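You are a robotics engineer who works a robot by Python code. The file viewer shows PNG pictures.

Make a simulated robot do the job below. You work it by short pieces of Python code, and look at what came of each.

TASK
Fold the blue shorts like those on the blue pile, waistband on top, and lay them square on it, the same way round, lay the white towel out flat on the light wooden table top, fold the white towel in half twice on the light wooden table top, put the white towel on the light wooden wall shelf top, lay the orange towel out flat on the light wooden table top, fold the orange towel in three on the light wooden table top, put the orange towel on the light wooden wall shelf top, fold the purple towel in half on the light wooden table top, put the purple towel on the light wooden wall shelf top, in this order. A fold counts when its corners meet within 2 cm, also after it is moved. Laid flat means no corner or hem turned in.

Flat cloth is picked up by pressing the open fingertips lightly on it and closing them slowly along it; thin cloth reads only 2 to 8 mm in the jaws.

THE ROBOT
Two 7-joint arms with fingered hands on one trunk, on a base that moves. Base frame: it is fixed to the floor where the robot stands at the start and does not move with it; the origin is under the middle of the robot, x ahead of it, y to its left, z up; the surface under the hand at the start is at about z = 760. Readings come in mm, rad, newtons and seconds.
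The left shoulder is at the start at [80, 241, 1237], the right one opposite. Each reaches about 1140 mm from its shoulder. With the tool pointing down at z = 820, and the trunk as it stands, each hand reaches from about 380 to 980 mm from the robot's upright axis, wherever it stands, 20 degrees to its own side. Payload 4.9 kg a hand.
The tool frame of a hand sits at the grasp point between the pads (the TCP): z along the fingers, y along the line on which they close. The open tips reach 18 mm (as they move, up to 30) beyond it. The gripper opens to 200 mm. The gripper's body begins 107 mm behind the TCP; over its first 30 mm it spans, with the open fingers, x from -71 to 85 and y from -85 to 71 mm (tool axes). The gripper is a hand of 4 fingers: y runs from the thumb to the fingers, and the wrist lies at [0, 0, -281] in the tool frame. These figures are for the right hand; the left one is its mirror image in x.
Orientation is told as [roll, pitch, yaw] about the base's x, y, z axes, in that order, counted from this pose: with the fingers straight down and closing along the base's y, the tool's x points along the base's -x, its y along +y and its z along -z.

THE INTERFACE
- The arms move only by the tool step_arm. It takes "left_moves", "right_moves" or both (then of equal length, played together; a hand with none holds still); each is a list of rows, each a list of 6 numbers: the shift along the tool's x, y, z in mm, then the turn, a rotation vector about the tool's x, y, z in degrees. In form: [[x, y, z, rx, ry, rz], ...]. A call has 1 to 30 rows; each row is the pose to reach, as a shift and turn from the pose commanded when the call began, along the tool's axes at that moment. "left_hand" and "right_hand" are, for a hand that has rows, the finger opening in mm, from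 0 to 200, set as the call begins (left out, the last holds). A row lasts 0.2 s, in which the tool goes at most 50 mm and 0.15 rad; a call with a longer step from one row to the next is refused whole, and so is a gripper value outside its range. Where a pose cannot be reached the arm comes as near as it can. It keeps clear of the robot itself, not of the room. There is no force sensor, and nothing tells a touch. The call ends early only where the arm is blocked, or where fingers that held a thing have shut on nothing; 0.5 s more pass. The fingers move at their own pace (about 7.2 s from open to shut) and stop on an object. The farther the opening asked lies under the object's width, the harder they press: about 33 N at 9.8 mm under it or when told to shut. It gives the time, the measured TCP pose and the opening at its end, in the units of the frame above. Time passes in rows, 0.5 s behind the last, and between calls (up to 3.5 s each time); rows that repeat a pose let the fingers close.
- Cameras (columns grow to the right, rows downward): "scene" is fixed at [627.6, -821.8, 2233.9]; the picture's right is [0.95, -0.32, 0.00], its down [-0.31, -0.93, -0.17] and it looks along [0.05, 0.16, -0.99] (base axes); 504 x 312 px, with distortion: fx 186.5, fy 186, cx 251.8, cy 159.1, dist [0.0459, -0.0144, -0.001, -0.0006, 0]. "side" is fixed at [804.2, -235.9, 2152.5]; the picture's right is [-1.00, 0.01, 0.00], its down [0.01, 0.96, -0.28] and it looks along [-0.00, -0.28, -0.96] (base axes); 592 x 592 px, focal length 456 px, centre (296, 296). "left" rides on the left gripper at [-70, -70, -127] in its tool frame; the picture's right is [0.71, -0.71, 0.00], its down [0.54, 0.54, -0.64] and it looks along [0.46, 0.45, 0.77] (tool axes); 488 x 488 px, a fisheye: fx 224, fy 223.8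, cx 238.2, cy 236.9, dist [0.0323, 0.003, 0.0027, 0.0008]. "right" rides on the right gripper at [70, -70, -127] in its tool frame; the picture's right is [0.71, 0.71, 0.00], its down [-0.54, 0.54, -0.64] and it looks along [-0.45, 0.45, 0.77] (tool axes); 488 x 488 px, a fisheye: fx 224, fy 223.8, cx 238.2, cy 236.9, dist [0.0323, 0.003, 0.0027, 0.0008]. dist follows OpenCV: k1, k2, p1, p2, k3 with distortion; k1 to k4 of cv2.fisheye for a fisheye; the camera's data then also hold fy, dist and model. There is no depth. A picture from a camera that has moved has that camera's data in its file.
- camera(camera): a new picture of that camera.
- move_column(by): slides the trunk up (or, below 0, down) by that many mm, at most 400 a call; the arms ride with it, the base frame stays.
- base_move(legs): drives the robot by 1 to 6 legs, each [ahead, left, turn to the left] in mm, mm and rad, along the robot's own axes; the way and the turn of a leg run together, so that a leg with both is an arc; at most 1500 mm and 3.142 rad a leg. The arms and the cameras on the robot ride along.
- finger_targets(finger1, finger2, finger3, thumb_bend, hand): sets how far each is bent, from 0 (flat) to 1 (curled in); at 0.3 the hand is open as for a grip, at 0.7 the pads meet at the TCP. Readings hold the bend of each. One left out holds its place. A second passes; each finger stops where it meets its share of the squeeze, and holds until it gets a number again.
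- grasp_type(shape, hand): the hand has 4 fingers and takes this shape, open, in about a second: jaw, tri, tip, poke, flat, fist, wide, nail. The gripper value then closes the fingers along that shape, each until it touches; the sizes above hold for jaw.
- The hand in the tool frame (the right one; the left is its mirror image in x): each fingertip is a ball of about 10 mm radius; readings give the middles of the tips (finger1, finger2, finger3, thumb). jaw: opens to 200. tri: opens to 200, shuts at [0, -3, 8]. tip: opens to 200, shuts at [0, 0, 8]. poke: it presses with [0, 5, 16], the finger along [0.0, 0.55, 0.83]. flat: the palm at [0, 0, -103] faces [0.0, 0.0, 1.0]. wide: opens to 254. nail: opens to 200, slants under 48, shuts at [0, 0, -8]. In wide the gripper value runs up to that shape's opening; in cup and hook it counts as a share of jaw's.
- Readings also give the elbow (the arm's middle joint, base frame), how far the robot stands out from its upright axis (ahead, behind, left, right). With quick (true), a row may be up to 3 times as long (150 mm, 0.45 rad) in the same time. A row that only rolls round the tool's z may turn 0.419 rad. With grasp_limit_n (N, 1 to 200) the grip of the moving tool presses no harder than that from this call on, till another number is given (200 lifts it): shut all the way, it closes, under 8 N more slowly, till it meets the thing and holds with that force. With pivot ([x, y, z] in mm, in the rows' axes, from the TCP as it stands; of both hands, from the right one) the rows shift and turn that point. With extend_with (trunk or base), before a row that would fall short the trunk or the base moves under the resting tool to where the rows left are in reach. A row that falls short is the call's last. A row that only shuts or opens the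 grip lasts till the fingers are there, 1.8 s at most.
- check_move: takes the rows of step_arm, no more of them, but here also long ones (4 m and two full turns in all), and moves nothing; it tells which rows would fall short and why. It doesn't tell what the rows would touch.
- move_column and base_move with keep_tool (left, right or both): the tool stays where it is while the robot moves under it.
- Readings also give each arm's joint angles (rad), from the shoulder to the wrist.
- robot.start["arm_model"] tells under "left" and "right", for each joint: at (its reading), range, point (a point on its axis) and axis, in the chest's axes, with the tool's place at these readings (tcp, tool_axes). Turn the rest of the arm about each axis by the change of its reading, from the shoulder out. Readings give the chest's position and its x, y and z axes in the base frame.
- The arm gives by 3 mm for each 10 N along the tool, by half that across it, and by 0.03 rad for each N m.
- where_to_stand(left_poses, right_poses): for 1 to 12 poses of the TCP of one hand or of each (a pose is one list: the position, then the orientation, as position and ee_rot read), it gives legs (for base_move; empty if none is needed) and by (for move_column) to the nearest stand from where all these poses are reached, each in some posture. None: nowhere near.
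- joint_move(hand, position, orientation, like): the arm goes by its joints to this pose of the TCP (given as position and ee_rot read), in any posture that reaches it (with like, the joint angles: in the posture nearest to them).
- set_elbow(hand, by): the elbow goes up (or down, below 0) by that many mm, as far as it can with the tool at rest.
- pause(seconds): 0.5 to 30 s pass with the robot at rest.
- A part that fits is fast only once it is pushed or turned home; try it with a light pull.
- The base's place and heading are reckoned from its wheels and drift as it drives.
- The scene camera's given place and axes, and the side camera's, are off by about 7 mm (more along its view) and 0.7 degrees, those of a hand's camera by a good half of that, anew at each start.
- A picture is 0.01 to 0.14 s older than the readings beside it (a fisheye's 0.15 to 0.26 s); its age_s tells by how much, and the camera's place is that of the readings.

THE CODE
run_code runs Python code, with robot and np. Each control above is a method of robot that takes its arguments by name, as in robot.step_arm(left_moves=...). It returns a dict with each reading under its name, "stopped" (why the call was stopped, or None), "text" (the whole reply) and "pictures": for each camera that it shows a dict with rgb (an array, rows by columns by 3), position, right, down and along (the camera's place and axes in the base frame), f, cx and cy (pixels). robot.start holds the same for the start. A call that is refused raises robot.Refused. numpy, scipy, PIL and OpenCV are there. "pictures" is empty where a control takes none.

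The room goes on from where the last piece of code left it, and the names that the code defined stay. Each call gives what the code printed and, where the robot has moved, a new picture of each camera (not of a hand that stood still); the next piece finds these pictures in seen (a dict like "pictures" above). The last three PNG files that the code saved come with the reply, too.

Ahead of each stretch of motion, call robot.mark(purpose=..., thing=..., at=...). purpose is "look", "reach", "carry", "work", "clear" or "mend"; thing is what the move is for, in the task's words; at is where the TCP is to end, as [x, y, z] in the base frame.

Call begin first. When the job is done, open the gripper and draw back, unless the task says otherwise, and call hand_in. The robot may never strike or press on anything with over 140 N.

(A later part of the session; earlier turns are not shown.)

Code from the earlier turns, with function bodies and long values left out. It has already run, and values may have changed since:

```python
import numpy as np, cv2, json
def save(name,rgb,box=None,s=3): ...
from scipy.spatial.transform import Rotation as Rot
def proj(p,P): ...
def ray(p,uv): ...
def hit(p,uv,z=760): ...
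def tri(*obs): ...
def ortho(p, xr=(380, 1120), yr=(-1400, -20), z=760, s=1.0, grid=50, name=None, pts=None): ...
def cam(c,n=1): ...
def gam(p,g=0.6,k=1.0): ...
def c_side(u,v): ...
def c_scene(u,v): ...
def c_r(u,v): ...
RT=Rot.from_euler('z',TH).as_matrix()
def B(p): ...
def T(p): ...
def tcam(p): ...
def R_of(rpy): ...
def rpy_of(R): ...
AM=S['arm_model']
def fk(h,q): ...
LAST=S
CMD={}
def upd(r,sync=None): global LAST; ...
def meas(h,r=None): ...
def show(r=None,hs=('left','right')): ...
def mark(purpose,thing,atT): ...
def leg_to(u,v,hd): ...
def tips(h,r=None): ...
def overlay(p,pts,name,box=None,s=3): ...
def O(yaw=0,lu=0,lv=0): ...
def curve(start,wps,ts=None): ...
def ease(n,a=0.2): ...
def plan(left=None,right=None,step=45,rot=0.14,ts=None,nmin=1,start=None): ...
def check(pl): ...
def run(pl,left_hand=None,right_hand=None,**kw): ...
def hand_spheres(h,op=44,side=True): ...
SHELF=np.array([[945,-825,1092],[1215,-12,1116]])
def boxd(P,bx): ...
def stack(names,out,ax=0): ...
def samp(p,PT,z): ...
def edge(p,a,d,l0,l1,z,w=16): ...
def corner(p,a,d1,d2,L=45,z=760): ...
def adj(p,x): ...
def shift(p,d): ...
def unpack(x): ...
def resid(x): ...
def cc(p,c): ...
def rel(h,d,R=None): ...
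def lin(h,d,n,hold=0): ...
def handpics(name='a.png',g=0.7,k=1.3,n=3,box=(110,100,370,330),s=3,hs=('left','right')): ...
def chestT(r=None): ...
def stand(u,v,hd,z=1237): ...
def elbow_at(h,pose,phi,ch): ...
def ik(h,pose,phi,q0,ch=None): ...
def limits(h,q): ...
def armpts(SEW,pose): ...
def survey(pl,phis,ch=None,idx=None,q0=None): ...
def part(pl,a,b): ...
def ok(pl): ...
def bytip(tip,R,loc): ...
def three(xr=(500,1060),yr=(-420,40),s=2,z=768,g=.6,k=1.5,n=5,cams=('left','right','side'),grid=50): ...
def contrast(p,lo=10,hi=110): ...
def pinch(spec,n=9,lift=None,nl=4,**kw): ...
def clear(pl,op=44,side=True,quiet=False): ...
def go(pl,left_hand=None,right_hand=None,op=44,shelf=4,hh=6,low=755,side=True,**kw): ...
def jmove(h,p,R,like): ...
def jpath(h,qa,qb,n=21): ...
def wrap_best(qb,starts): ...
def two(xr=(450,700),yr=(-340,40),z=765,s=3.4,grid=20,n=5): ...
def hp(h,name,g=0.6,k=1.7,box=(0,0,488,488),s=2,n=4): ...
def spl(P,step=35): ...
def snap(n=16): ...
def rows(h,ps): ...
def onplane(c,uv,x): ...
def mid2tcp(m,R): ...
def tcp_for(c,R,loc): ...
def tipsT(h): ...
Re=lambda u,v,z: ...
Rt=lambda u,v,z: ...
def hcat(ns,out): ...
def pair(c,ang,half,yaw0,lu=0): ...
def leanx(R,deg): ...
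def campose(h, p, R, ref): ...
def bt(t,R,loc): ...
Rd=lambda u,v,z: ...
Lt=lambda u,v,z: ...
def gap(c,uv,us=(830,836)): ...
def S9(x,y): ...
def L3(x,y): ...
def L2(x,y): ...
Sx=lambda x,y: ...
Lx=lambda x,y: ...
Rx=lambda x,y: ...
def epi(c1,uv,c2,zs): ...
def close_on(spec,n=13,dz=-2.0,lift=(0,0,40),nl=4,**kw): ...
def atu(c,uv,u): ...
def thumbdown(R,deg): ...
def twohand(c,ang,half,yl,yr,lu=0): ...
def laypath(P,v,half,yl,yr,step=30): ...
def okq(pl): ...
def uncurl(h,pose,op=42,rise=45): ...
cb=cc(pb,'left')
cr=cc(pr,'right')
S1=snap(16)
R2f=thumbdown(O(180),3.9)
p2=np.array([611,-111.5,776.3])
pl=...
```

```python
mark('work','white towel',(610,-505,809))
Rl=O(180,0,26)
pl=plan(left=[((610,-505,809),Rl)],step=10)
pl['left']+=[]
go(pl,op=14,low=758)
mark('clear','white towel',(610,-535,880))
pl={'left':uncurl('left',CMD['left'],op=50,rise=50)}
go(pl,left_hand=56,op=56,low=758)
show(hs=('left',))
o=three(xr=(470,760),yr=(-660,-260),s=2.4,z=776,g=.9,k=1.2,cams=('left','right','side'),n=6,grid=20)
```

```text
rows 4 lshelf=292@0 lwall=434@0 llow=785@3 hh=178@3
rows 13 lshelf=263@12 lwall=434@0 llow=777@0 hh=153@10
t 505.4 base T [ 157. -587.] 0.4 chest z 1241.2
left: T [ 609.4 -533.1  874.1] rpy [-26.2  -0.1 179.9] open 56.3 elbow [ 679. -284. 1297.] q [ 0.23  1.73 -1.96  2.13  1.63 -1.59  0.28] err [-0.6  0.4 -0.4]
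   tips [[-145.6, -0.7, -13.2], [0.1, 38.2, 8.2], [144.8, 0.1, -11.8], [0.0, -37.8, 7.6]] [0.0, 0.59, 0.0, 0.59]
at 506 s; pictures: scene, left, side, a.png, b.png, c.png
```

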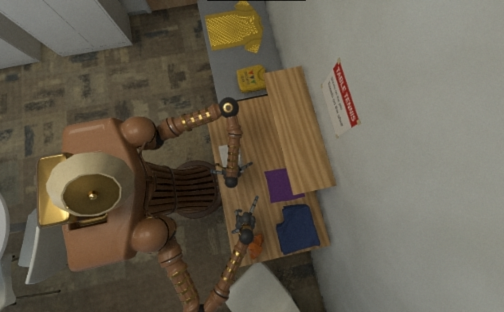

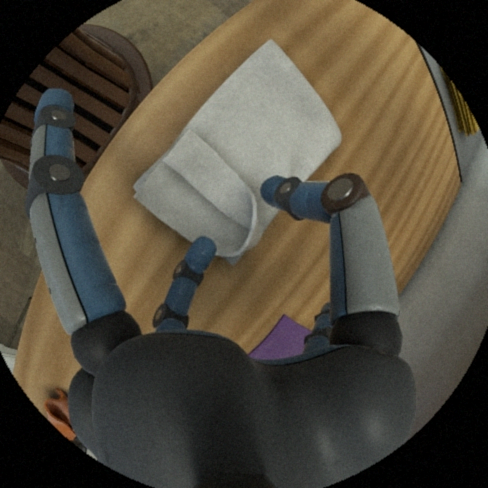

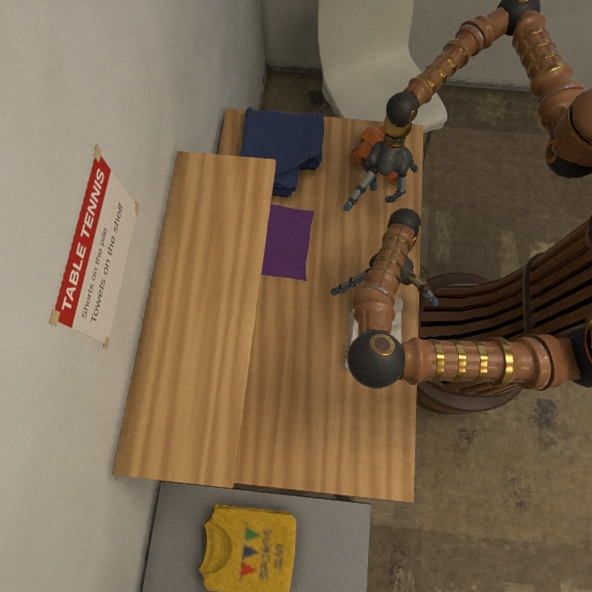

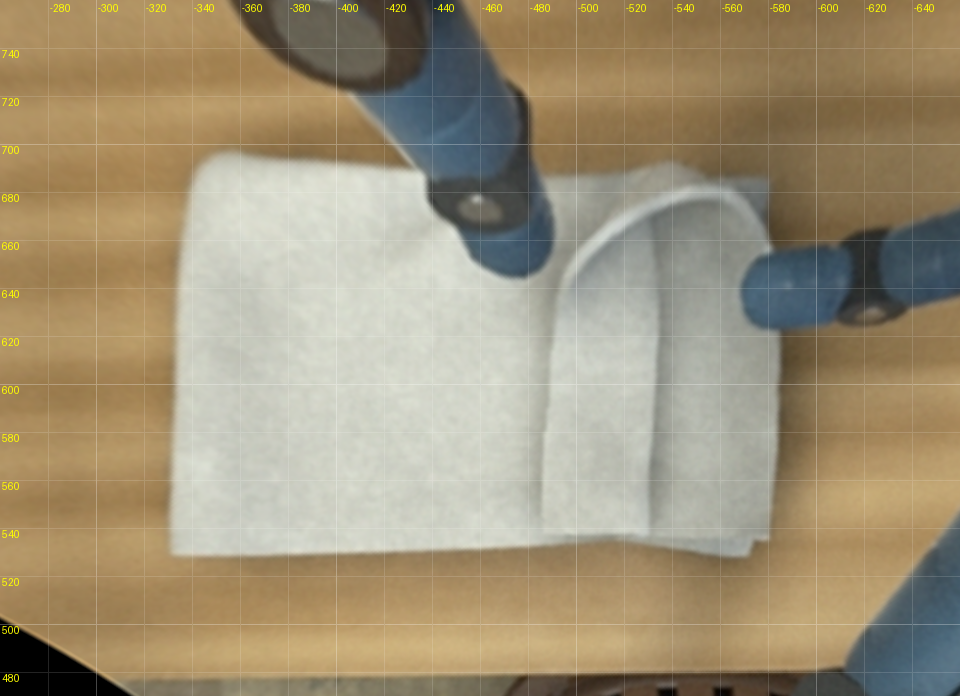

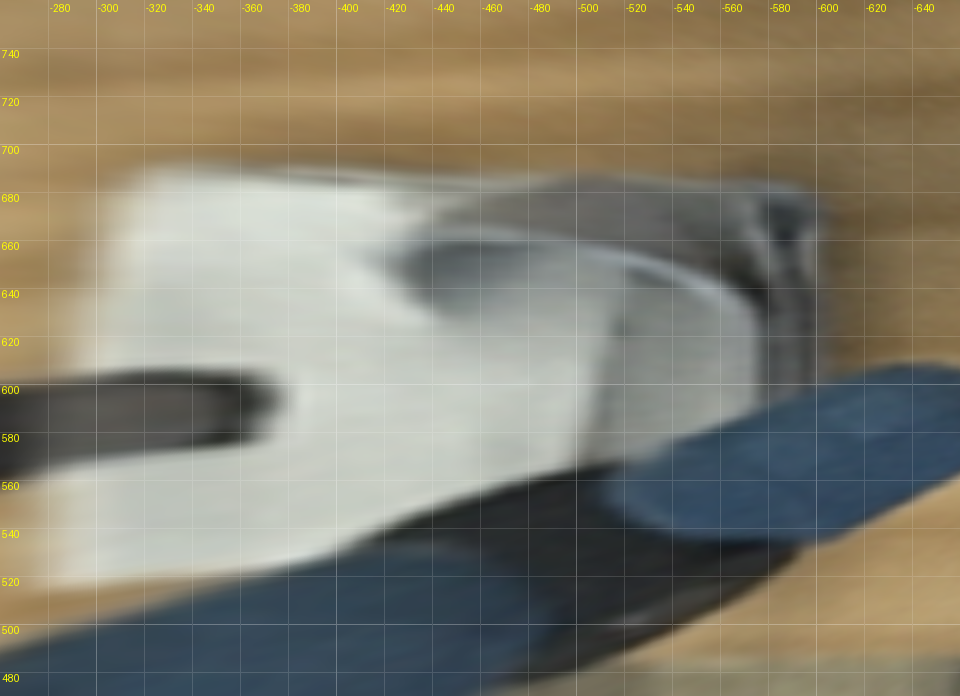

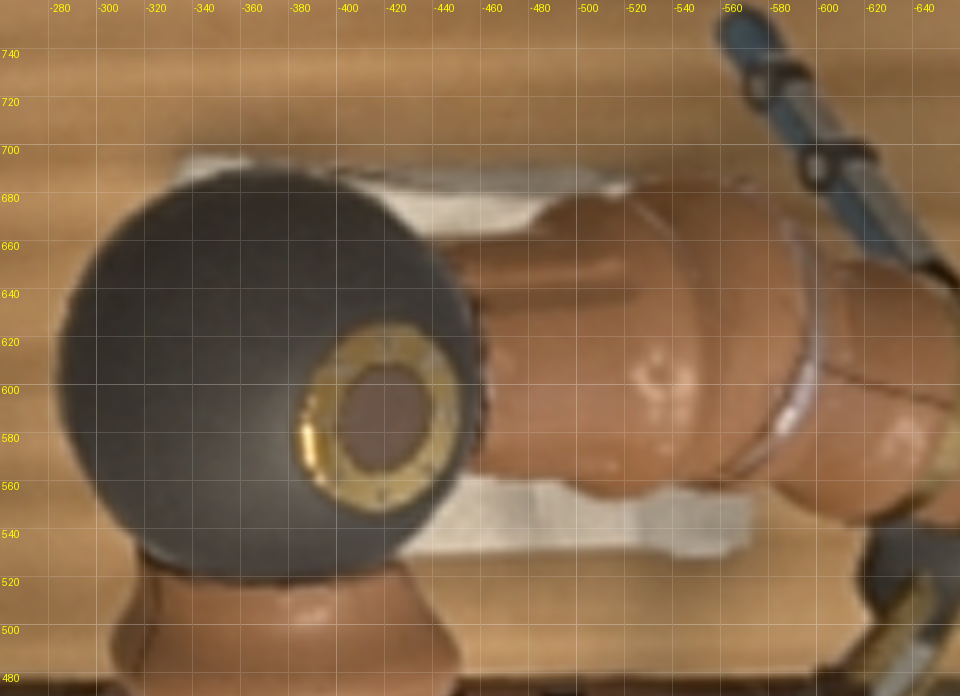

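```python
Rs=O(180,0,-22); THl=np.array([0,-37.8,7.6])
St=lambda u,v,z: bt((u,v,z),Rs,THl)
mark('mend','white towel',St(628,-565,803)[0])
pl=plan(left=[((620,-505,880),O(180,0,2)),St(630,-452,830),St(630,-458,797)],step=22)
pl['left']+=[St(*q) for q in [(630,-468,792.5),(630,-482,792),(629,-497,792),(628,-513,793),(626,-530,795),(623,-547,798),(620,-562,802),(618,-574,812),(616,-582,832),(614,-586,858)]]
go(pl,op=56,low=758)
show(hs=('left',))
o=three(xr=(470,760),yr=(-660,-260),s=2.4,z=778,g=.9,k=1.2,cams=('left','right','side'),n=6,grid=20)
```

```text
rows 21 lshelf=248@5 lwall=414@8 llow=782@13 hh=156@20
t 510.2 base T [ 157. -587.] 0.4 chest z 1241.5
left: T [ 613.5 -618.3  878.2] rpy [  21.5    0.  -179.8] open 56.3 elbow [ 609. -101. 1186.] q [ 0.67  1.47 -1.79  2.33  1.3  -1.11  0.11] err [-0.5 -0.1 -1. ]
   tips [[-145.6, -0.7, -13.2], [0.1, 38.2, 8.2], [144.8, 0.1, -11.8], [0.0, -37.8, 7.6]] [0.0, 0.59, 0.0, 0.59]
at 510 s; pictures: scene, left, side, a.png, b.png, c.png
```

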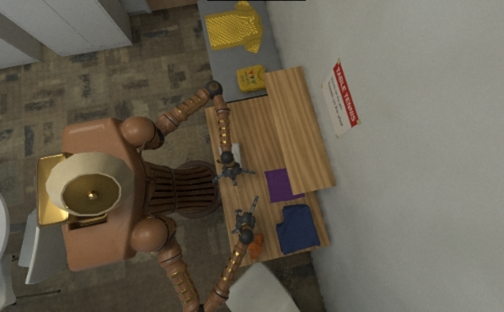

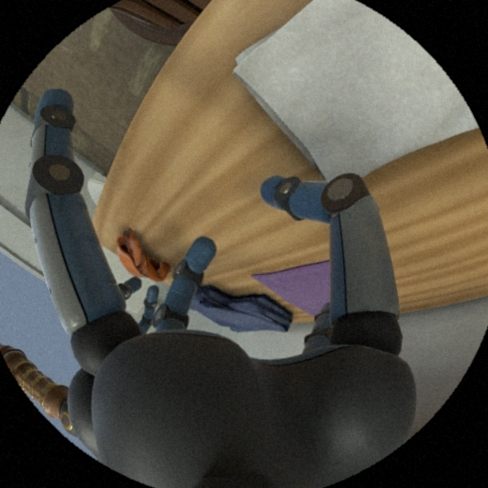

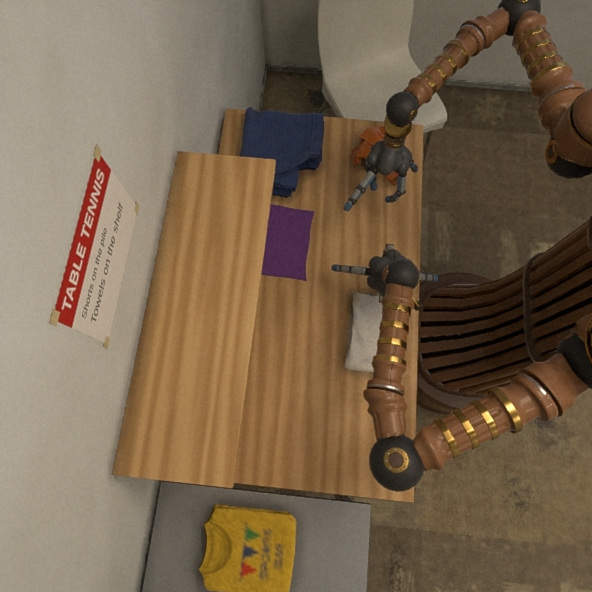

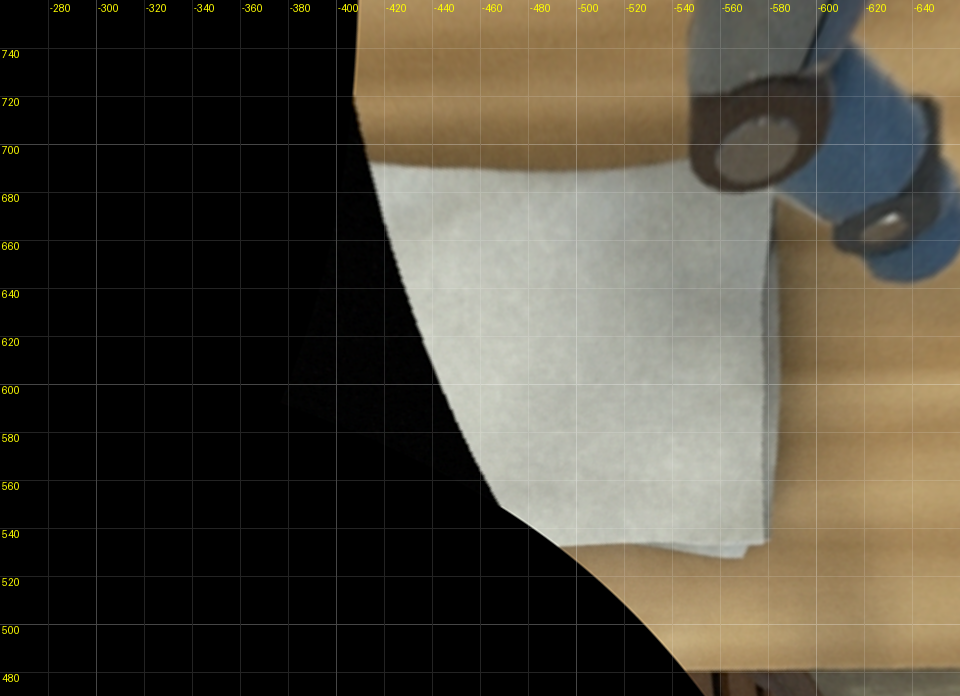

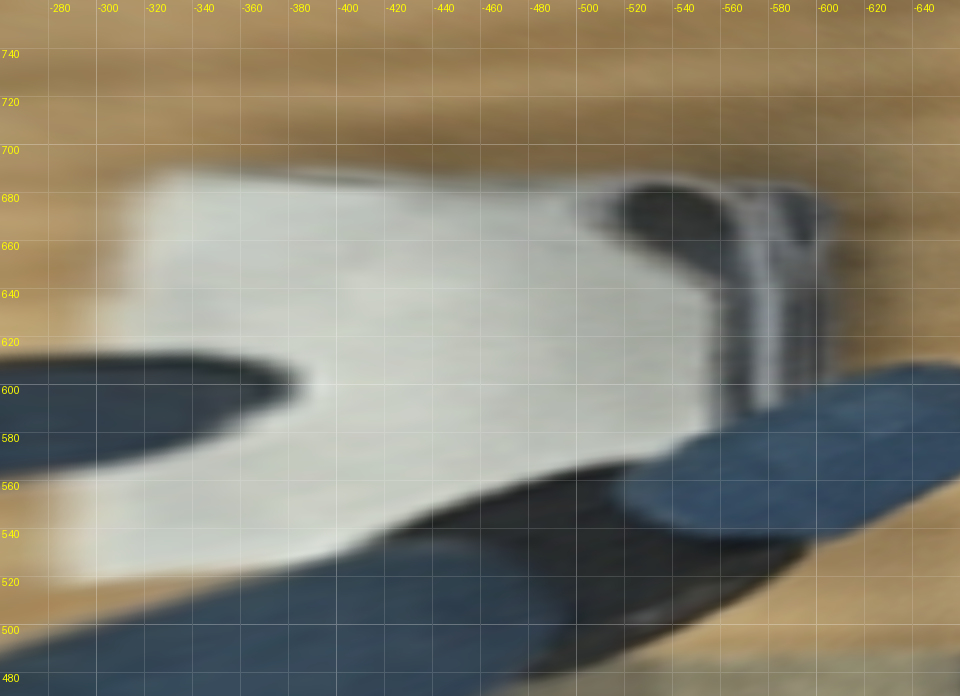

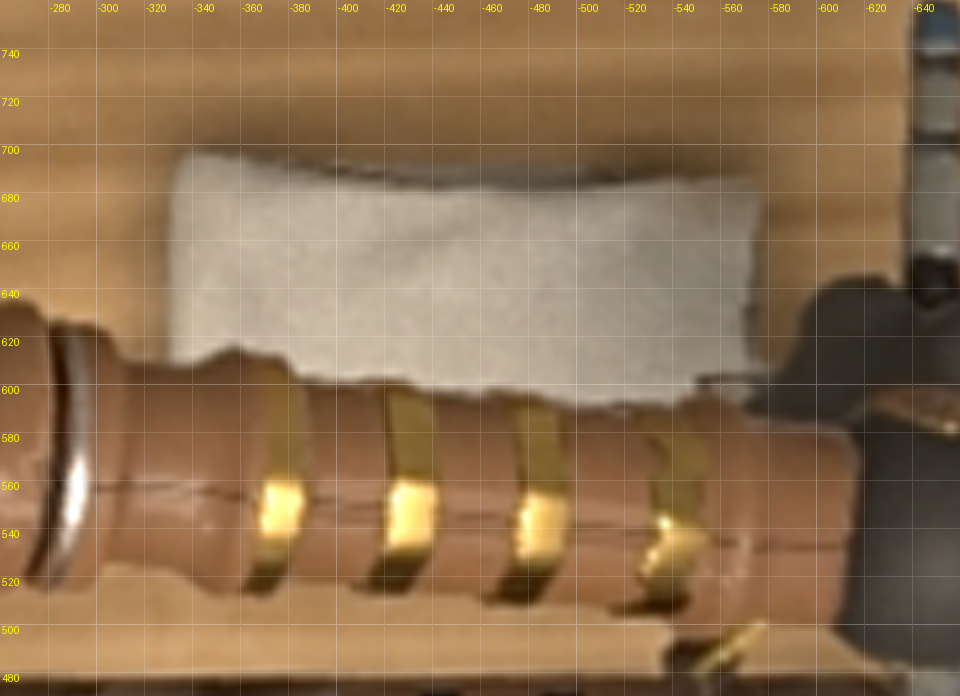

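```python
print(SHELF, LAST['stands out'])
pb=hp('left','a.png',box=(200,20,320,140),s=7,g=.8,k=1.3,n=12)
```

```text
[[ 945 -825 1092]
 [1215  -12 1116]] [610.0, 300.0, 560.0, 760.0]
at 510 s; pictures: a.png
```

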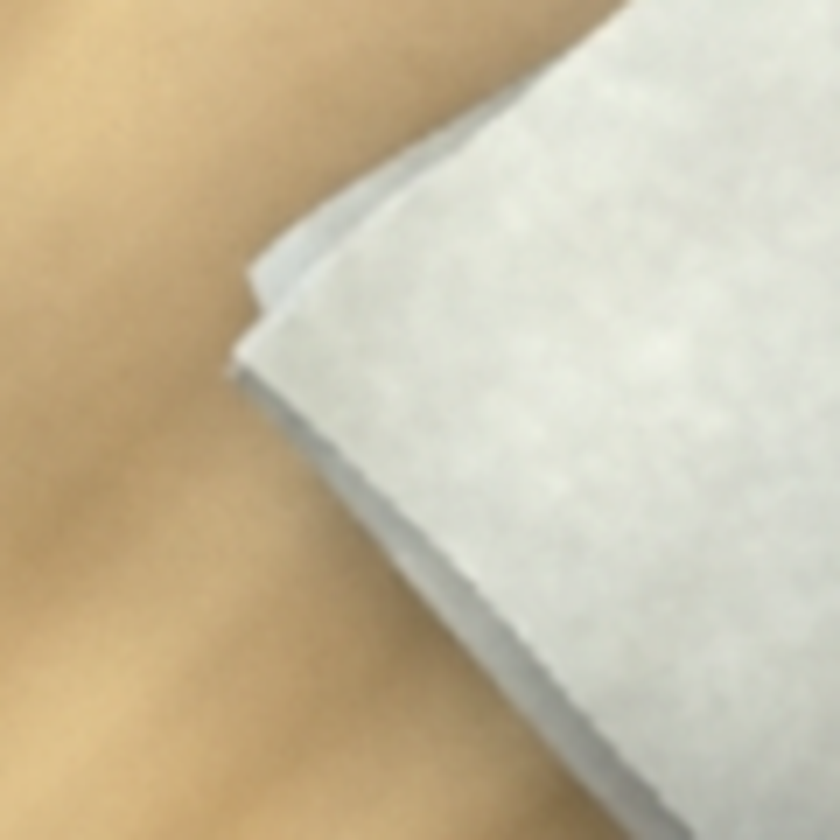

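```python
def shovel(yaw,lean,roll=0):
    "finger2 is the lower tip; fingers point along -tool y azimuth"
    R=O(yaw); R2=leanx(R,lean)
    if (R2[2,1]>0)==(lean>0): R2=leanx(R,-lean)
    return R2@Rot.from_euler('y',roll,degrees=True).as_matrix()
print(shovel(90,42)[:,2],shovel(90,42)[:,1],shovel(180,35,8)[:,2],shovel(180,35,-8)[:,2])
poses=[(np.array([610,-520,797.]),O(180)),(np.array([600,-700,797.]),O(140)),(np.array([520,-850,797.]),O(90)),(np.array([440,-850,750.]),shovel(90,42)),(np.array([470,-850,777.]),shovel(90,42)),(np.array([620,-800,1100.]),shovel(110,35)),(np.array([1045,-520,1370.]),O(180,25,20)),(np.array([1045,-745,1142.]),O(180,9,35))]
def wts(h,poses):
    r=robot.where_to_stand(**{h+'_poses':[[float(x) for x in np.r_[B(p),rpy_of(RT@R)]] for p,R in poses]}); return r['text'][:300]
print(wts('right',poses))
print(wts('right',poses[:5])); print(wts('right',poses[5:]))
for phi in (-20,10,40):
    print('phi',phi); survey({'right':poses},{'right':phi},ch=stand(163,-587,0,1560),idx=list(range(8)))
```

```text
[ 0.66913061 -0.         -0.74314483] [-0.74314483  0.         -0.66913061] [ 0.1391731   0.56799443 -0.81118011] [-0.1391731   0.56799443 -0.81118011]
legs: [[75.0, 0.0, 0.0], [0.0, 0.0, 0.262]]
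by: 400.0
legs: []
by: 300.0
legs: [[150.0, 75.0, 0.0]]
by: 400.0
phi -20
0: r [-0.92  1.48 -3.38  1.52 -1.39 -0.25  0.76] lim[3] E[ 516. -480. 1480.] shelf 335 | 
1: r [-0.59  1.47 -3.35  1.75 -0.67 -0.35  0.37] lim[3] E[ 611. -587. 1477.] shelf 344 | 
2: r [-0.18  1.41 -3.31  1.93 -0.34 -0.54  0.51] lim[3] E[ 669. -751. 1453.] shelf 381 | 
3: r [ 0.77  0.89 -3.16  1.79 -0.49 -1.49 -0.56] lim[3] E[  470. -1050.  1250.] shelf 543 | 
4: r [ 0.22  0.97 -3.17  1.87 -0.16 -1.63 -0.14] lim[3] E[ 576. -901. 1274.] shelf 409 | 
5: r [-0.21  1.92 -3.4   2.56 -0.35 -1.27  0.06] lim[3, 4] E[ 665. -745. 1678.] shelf 521 | 
6: r [-0.56  2.23 -3.58  1.35  1.03  0.6  -1.98] lim[2, 3] E[ 566. -639. 1808.] shelf 493 | 
7: r [-0.06  1.78 -3.48  1.01  1.21  1.05 -2.36] lim[3] E[ 684. -812. 1617.] shelf 265 | 
phi 10
0: r [-0.57  1.5  -3.01  1.52 -1.74  0.12  0.73] lim[3] E[ 609. -580. 1488.] shelf 335 | 
1: r [-0.2   1.49 -3.03  1.75 -2.74  0.28  2.07] lim[3] E[ 672. -731. 1485.] shelf 334 | 
2: r [ 0.23  1.43 -3.05  1.93 -2.96  0.5   2.74] lim[3, 5] E[ 665. -921. 1460.] shelf 388 | 
3: r [ 1.28  0.89 -3.13  1.79 -3.88  1.24  2.23] lim[3, 5] E[  333. -1134.  1250.] shelf 673 | 
4: r [ 0.71  0.97 -3.12  1.87 -3.59  1.49  2.59] lim[3, 5] E[  502. -1049.  1276.] shelf 522 | 
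5: r [ 0.31  1.95 -3.01  2.56 -3.39  1.12  2.67] lim[3, 4, 5] E[ 650. -950. 1691.] shelf 523 | 
6: r [-0.16  2.27 -2.91  1.35 -3.04 -0.41  1.75] lim[2, 3, 5] E[ 601. -756. 1818.] shelf 493 | 
7: r [ 0.19  1.8  -2.96  1.01 -2.5  -0.84  0.97] lim[3] E[ 677. -900. 1624.] shelf 265 | 
phi 40
0: r [-0.24  1.39 -2.66  1.52 -1.85  0.49  0.46] lim[3] E[ 656. -703. 1448.] shelf 328 | 
1: r [ 0.17  1.39 -2.72  1.75 -2.27  0.55  1.22] lim[3] E[ 669. -882. 1444.] shelf 332 | 
2: r [ 0.64  1.34 -2.8   1.93 -2.59  0.67  1.97] lim[3] E[  589. -1069.  1424.] shelf 418 | 
3: r [ 1.78  0.89 -3.11  1.79 -4.04  0.93  1.91] lim[3, 5] E[  173. -1138.  1247.] shelf 706 | 
4: r [ 1.21  0.95 -3.07  1.87 -3.81  1.26  2.21] lim[3, 5] E[  364. -1141.  1269.] shelf 645 | 
5: r [ 0.79  1.8  -2.65  2.56 -3.21  1.03  2.09] lim[3, 4, 5] E[  564. -1126.  1630.] shelf 523 | 
6: r [ 0.17  2.1  -2.3   1.35 -4.05 -0.55  2.43] lim[5] E[ 636. -861. 1767.] shelf 493 | 
7: r [ 0.41  1.7  -2.46  1.01 -3.2  -0.76  1.32] lim[5] E[ 659. -979. 1588.] shelf 265 |
at 510 s; pictures: scene, side
```

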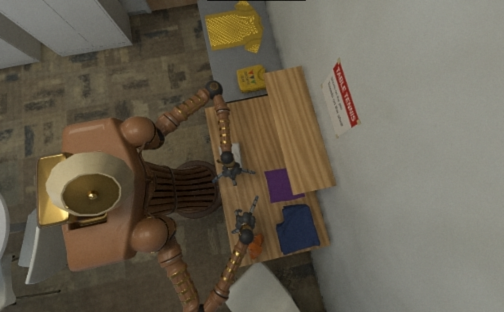

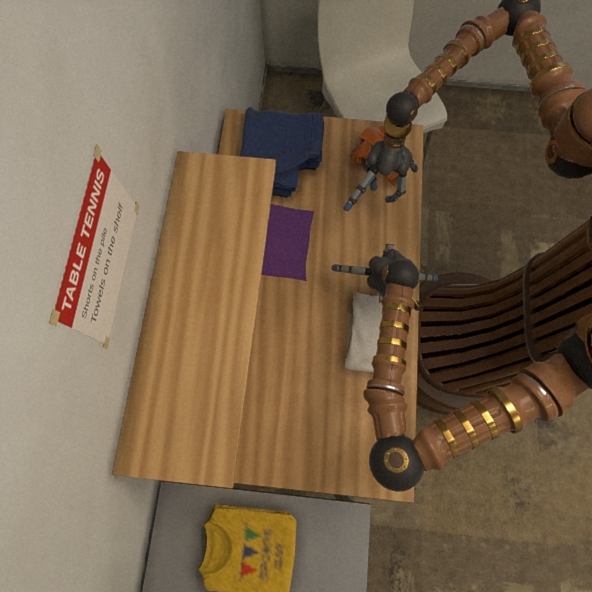

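```python
import inspect
show()
```

```text
t 510.2 base T [ 157. -587.] 0.4 chest z 1241.5
left: T [ 613.5 -618.3  878.2] rpy [  21.5    0.  -179.8] open 56.3 elbow [ 609. -101. 1186.] q [ 0.67  1.47 -1.79  2.33  1.3  -1.11  0.11] err [-0.5 -0.1 -1. ]
   tips [[-145.6, -0.7, -13.2], [0.1, 38.2, 8.2], [144.8, 0.1, -11.8], [0.0, -37.8, 7.6]] [0.0, 0.59, 0.0, 0.59]
right: T [ 639.6 -877.2  897.3] rpy [ 13.2 -12.9  43.7] open 42.9 elbow [  353. -1265.  1213.] q [ 1.42  1.52 -1.75  2.31 -1.52  1.22  1.66] err [-0.4 -2.2 -0.7]
   tips [[145.4, 0.0, -12.9], [0.6, 31.5, 8.1], [-146.1, 0.1, -12.4], [0.2, -31.4, 7.7]] [0.0, 0.61, 0.0, 0.61]
at 510 s; pictures: none, as the robot has not moved
```

```python
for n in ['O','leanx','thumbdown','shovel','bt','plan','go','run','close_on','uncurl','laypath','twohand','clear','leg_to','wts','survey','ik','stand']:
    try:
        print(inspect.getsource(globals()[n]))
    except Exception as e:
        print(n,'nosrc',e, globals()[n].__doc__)
p=snap()
print(type(p))
```

```text
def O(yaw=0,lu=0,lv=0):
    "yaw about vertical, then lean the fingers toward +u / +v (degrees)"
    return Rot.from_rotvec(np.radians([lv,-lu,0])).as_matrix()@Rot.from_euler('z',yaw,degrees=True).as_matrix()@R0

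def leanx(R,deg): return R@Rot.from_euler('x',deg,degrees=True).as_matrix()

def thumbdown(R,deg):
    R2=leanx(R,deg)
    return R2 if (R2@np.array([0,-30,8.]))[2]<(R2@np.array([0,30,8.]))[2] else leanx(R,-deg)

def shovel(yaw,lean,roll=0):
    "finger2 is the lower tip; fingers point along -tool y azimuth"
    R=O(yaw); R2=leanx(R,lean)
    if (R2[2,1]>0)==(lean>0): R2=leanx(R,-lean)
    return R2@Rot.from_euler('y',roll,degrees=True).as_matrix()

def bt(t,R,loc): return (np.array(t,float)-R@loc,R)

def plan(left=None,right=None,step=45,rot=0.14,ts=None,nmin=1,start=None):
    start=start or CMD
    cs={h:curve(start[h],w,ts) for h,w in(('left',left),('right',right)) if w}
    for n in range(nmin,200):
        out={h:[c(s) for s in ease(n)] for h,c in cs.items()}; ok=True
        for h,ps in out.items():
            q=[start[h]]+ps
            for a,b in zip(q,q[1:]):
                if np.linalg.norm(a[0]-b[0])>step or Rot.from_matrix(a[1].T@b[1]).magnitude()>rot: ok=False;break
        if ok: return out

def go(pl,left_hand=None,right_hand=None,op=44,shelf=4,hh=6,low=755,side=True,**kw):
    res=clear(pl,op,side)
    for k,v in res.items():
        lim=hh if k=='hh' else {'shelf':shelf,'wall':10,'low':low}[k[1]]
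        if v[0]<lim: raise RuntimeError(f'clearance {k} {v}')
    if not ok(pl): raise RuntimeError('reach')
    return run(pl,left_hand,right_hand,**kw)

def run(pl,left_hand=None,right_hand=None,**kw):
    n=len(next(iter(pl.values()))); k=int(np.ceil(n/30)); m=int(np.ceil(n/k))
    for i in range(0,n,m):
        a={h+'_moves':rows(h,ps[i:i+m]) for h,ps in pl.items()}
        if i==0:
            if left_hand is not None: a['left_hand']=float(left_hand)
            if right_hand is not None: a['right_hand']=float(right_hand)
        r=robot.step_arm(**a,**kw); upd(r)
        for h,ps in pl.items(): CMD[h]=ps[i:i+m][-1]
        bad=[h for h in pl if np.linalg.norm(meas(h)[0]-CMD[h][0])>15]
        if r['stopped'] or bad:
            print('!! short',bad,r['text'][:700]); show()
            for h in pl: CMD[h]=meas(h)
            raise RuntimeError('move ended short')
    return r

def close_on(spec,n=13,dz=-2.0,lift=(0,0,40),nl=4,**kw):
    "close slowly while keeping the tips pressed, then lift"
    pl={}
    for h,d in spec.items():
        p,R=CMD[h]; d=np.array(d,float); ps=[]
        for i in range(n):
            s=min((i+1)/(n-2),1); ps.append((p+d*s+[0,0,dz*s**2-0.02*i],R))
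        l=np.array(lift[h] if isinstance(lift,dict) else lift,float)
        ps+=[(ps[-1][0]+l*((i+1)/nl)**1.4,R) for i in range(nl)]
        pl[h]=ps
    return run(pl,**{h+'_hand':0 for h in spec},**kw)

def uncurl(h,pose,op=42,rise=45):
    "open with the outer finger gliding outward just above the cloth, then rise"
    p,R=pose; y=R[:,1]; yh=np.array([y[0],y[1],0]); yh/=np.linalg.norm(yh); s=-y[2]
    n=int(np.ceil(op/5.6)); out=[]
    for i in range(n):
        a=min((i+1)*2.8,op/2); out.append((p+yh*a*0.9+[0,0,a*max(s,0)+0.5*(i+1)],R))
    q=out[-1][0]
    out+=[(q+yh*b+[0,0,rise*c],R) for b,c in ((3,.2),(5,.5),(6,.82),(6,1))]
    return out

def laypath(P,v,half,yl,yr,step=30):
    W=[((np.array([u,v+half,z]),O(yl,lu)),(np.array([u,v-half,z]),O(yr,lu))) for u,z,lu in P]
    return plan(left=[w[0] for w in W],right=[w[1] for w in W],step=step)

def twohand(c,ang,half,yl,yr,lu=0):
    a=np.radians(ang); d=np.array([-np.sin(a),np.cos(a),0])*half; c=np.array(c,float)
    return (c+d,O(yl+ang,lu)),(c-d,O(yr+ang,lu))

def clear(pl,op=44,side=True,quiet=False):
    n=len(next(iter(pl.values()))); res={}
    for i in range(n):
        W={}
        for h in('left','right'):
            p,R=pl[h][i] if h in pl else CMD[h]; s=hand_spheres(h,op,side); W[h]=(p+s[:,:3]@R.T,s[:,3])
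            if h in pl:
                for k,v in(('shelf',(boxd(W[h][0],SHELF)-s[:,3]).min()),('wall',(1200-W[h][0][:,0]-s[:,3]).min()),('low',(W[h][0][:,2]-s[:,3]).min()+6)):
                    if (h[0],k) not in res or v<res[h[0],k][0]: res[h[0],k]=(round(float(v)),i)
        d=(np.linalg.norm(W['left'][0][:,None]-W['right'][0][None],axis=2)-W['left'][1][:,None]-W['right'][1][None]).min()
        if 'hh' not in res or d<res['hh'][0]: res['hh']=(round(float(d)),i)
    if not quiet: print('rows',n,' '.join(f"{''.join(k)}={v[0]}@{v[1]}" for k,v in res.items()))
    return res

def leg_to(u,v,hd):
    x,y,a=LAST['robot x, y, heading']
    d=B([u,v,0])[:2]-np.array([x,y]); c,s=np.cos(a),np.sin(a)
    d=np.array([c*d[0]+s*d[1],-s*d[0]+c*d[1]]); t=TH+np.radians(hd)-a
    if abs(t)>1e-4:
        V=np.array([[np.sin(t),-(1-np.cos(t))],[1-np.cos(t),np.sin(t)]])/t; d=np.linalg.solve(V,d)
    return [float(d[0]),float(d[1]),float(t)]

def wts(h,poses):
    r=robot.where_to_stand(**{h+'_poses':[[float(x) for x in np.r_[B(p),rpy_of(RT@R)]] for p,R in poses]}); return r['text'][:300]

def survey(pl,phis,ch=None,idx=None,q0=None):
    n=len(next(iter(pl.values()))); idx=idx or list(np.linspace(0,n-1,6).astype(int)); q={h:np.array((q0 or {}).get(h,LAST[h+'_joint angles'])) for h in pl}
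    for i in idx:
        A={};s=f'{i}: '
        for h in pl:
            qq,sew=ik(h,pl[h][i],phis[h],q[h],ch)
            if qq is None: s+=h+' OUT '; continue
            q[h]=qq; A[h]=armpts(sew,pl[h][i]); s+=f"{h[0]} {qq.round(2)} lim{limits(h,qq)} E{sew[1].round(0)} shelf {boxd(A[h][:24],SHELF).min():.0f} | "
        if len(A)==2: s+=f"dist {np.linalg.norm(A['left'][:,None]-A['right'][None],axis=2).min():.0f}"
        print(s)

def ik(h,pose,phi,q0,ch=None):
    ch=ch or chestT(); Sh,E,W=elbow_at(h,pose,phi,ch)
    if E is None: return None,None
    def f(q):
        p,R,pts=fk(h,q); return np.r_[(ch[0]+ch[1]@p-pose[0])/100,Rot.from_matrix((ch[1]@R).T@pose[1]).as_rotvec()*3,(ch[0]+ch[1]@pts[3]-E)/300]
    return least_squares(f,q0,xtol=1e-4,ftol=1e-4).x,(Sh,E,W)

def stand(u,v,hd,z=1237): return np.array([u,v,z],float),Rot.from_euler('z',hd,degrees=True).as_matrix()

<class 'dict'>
at 510 s; pictures: none, as the robot has not moved
```

```python
cs=snap()
ortho(gam(cs,.8,1.1),xr=(380,1220),yr=(-1300,50),z=765,s=1.0,name='a.png')
ps=cam('scene',8); save('b.png',gam(ps,.8,1.1)['rgb'],None,2.5)
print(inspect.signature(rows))
print(LAST['text'][:2500])
```

```text
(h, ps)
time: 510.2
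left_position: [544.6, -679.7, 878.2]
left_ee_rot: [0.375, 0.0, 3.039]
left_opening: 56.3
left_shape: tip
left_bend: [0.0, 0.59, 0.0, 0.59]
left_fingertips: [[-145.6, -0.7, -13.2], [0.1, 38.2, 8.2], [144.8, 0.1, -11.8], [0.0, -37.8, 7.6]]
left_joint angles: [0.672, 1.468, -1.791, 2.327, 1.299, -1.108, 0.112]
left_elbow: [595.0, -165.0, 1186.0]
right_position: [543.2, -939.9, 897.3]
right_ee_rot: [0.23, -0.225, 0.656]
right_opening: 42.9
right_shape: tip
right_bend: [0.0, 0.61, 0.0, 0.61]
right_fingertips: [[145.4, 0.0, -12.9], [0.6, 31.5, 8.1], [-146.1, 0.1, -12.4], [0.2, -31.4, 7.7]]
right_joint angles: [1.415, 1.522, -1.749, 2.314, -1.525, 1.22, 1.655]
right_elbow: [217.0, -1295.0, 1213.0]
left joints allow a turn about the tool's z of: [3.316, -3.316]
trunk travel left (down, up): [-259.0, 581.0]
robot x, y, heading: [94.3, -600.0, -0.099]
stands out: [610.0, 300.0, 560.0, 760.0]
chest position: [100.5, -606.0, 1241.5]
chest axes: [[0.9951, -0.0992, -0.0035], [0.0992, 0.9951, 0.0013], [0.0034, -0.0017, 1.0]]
at 510 s; pictures: a.png, b.png
```

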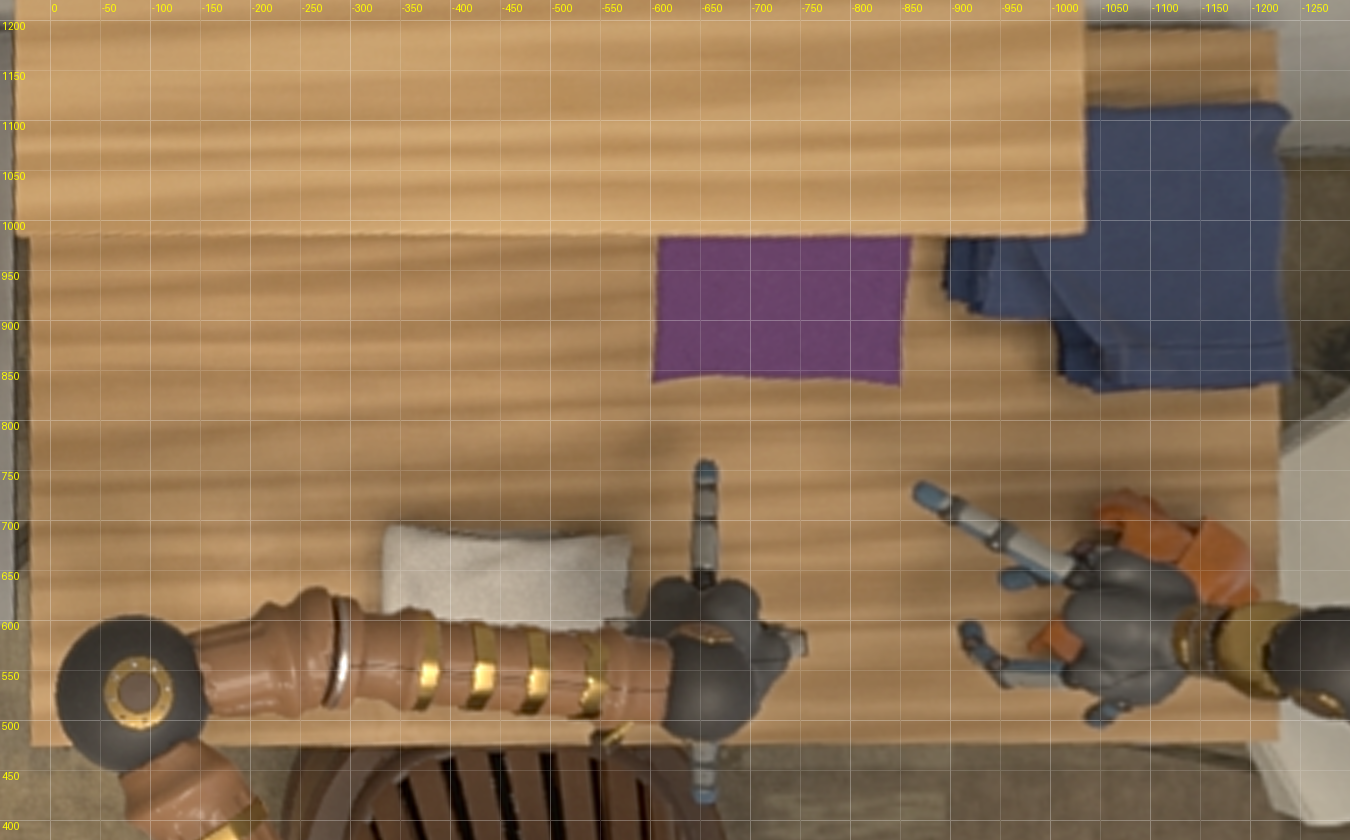

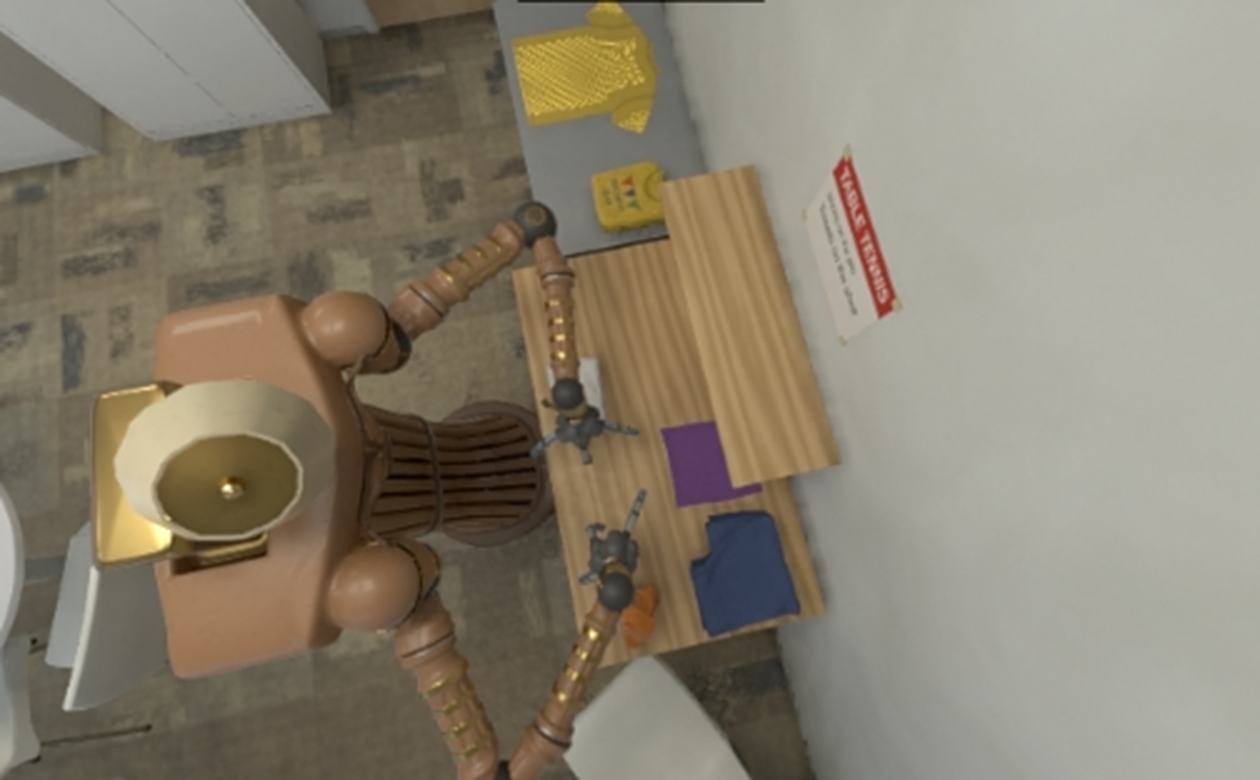

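```python
print(np.round(AM['left']['range'],2).tolist())
print(np.round(AM['left']['point'],0).tolist())
def PS(p,R): return (np.array(p,float),R)
poses=[PS((610,-490,787),O(180)),PS((560,-400,787),O(90)),PS((440,-380,780),shovel(90,65)),PS((468,-380,766),shovel(90,65)),PS((600,-350,1050),shovel(90,55)),PS((820,-250,1370),shovel(90,60)),PS((1160,-170,1345),shovel(90,62)),PS((945,-170,1122),shovel(90,72))]
print(wts('left',poses))
for ub,z in((40,1240),(40,1390),(0,1340),(-50,1340),(-100,1240)):
    print('stand',ub,z)
    q=np.array(LAST['left_joint angles'])
    for ps_,phi in zip(poses,(60,60,60,60,70,80,80,80)):
        qq,sew=ik('left',ps_,phi,q,stand(ub+6,-593,0,z))
        if qq is None: print('  OUT',ps_[0]); continue
        q=qq; print('  ',ps_[0],qq.round(2),limits('left',qq),sew[1].round(0),round(np.linalg.norm(sew[2]-sew[0])))
print(chestT())
```

```text
[[-1.87, 1.87], [-1.15, 2.16], [-2.57, 2.57], [0.03, 2.57], [-2.86, 2.86], [-2.01, 2.01], [-3.0, 3.0]]
[[76.0, 246.0, 110.0], [76.0, 245.0, -0.0], [129.0, 131.0, 45.0], [286.0, -116.0, 165.0], [406.0, -141.0, 229.0], [657.0, -110.0, 350.0], [658.0, -110.0, 280.0]]
legs: []
by: 300.0
stand 40 1240
   [ 610. -490.  787.] [ 0.51  1.77 -2.16  2.    1.52 -0.96 -0.13] [] [ 525. -160. 1305.] 537
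   [ 560. -400.  787.] [ 0.74  1.78 -2.18  2.18  1.4  -0.96 -1.71] [] [ 472.  -75. 1310.] 473
   [ 440. -380.  780.] [ 0.51  1.27 -2.96  2.51 -0.51 -2.17 -0.74] [3, 6] [ 487. -151. 1068.] 348
   [ 468. -380.  766.] [ 0.63  1.28 -2.91  2.46 -0.55 -2.02 -0.82] [3, 6] [ 467. -112. 1075.] 368
   [ 600. -350. 1050.] [ 1.18  1.86 -1.81  2.75  0.48 -1.36 -1.28] [4] [ 324.   35. 1358.] 250
   [ 820. -250. 1370.] [ 1.28  2.   -1.22  1.99  1.27 -1.02 -2.12] [] [ 274.   25. 1439.] 538
   [1160. -170. 1345.] [ 0.53  1.89 -1.66  0.62  1.68 -0.71 -2.98] [7] [ 509. -167. 1379.] 844
   [ 945. -170. 1122.] [ 1.17  1.67 -1.73  1.85  0.35 -0.66 -1.69] [] [ 331.   48. 1278.] 584
stand 40 1390
   [ 610. -490.  787.] [ 0.43  1.54 -2.33  1.79  1.32 -0.85 -0.1 ] [] [ 540. -190. 1347.] 602
   [ 560. -400.  787.] [ 0.65  1.54 -2.37  1.97  1.16 -0.87 -1.66] [] [ 495. -101. 1348.] 546
   [ 440. -380.  780.] [ 0.51  1.07 -3.    2.11 -0.5  -2.   -0.61] [3, 6] [ 451. -172. 1140.] 496
   [ 468. -380.  766.] [ 0.61  1.08 -2.96  2.06 -0.56 -1.87 -0.69] [3] [ 433. -139. 1142.] 514
   [ 600. -350. 1050.] [ 1.06  1.62 -2.28  2.61 -0.01 -1.43 -1.22] [4] [ 369.   27. 1384.] 305
   [ 820. -250. 1370.] [ 1.27  1.85 -1.45  2.16  0.91 -0.97 -1.9 ] [] [ 289.   49. 1518.] 481
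   [1160. -170. 1345.] [ 0.64  1.74 -1.69  0.87  1.39 -0.55 -2.7 ] [] [ 501. -117. 1460.] 814
   [ 945. -170. 1122.] [ 1.13  1.5  -1.91  1.76 -0.04 -0.63 -1.46] [] [ 345.   39. 1343.] 611
stand 0 1340
   [ 610. -490.  787.] [ 0.44  1.61 -2.26  1.77  1.46 -0.89 -0.22] [] [ 501. -187. 1330.] 611
   [ 560. -400.  787.] [ 0.65  1.62 -2.29  1.95  1.32 -0.89 -1.78] [] [ 456. -100. 1335.] 552
   [ 440. -380.  780.] [ 0.65  1.18 -2.92  2.23 -0.56 -1.9  -0.77] [3] [ 405. -116. 1131.] 454
   [ 468. -380.  766.] [ 0.69  1.18 -2.88  2.17 -0.56 -1.81 -0.79] [3] [ 398. -104. 1134.] 475
   [ 600. -350. 1050.] [ 1.07  1.71 -2.1   2.59  0.19 -1.34 -1.25] [4] [ 327.   26. 1381.] 315
   [ 820. -250. 1370.] [ 1.2   1.9  -1.4   2.01  1.04 -0.96 -2.01] [] [ 272.   30. 1490.] 532
   [1160. -170. 1345.] [ 0.4   1.76 -1.72  0.39  1.8  -0.61 -3.16] [7] [ 504. -215. 1418.] 860
   [ 945. -170. 1122.] [ 1.08  1.55 -1.84  1.68  0.12 -0.59 -1.56] [] [ 329.   26. 1319.] 635
stand -50 1340
   [ 610. -490.  787.] [ 0.41  1.59 -2.24  1.62  1.56 -0.91 -0.36] [] [ 456. -201. 1323.] 654
   [ 560. -400.  787.] [ 0.62  1.61 -2.27  1.81  1.43 -0.89 -1.91] [] [ 415. -114. 1331.] 596
   [ 440. -380.  780.] [ 0.71  1.22 -2.83  2.19 -0.54 -1.76 -0.82] [3] [ 350.  -94. 1150.] 468
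   [ 468. -380.  766.] [ 0.71  1.22 -2.79  2.13 -0.53 -1.68 -0.82] [3] [ 349.  -92. 1151.] 491
   [ 600. -350. 1050.] [ 1.04  1.72 -2.05  2.47  0.25 -1.25 -1.29] [] [ 289.   18. 1386.] 362
   [ 820. -250. 1370.] [ 1.11  1.89 -1.45  1.87  1.05 -0.92 -2.06] [] [ 256.   13. 1486.] 579
  OUT [1160. -170. 1345.]
   [ 945. -170. 1122.] [ 0.98  1.54 -1.83  1.51  0.16 -0.52 -1.6 ] [] [ 315.    0. 1315.] 683
stand -100 1240
   [ 610. -490.  787.] [ 0.42  1.71 -2.14  1.57  1.74 -1.01 -0.5 ] [] [ 404. -200. 1281.] 666
   [ 560. -400.  787.] [ 0.63  1.74 -2.14  1.78  1.64 -0.98 -2.06] [] [ 362. -114. 1294.] 605
   [ 440. -380.  780.] [ 0.75  1.42 -2.68  2.38 -0.42 -1.7  -0.9 ] [3] [ 316.  -66. 1136.] 398
   [ 468. -380.  766.] [ 0.75  1.42 -2.64  2.31 -0.4  -1.63 -0.9 ] [3] [ 316.  -67. 1136.] 425
   [ 600. -350. 1050.] [ 1.07  1.85 -1.8   2.4   0.56 -1.15 -1.42] [] [ 225.   12. 1354.] 389
   [ 820. -250. 1370.] [ 1.    1.99 -1.39  1.59  1.27 -0.94 -2.28] [] [ 235.  -29. 1428.] 661
  OUT [1160. -170. 1345.]
   [ 945. -170. 1122.] [ 0.89  1.64 -1.74  1.37  0.51 -0.48 -1.87] [] [ 293.  -25. 1265.] 719
(array([ 164.05169441, -591.96561687, 1241.5       ]), array([[ 1.00001028, -0.00663996,  0.00356078],
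       [ 0.00663996,  1.00001028, -0.00133073],
       [-0.0035    ,  0.0013    ,  1.        ]]))
at 510 s; pictures: scene, side
```

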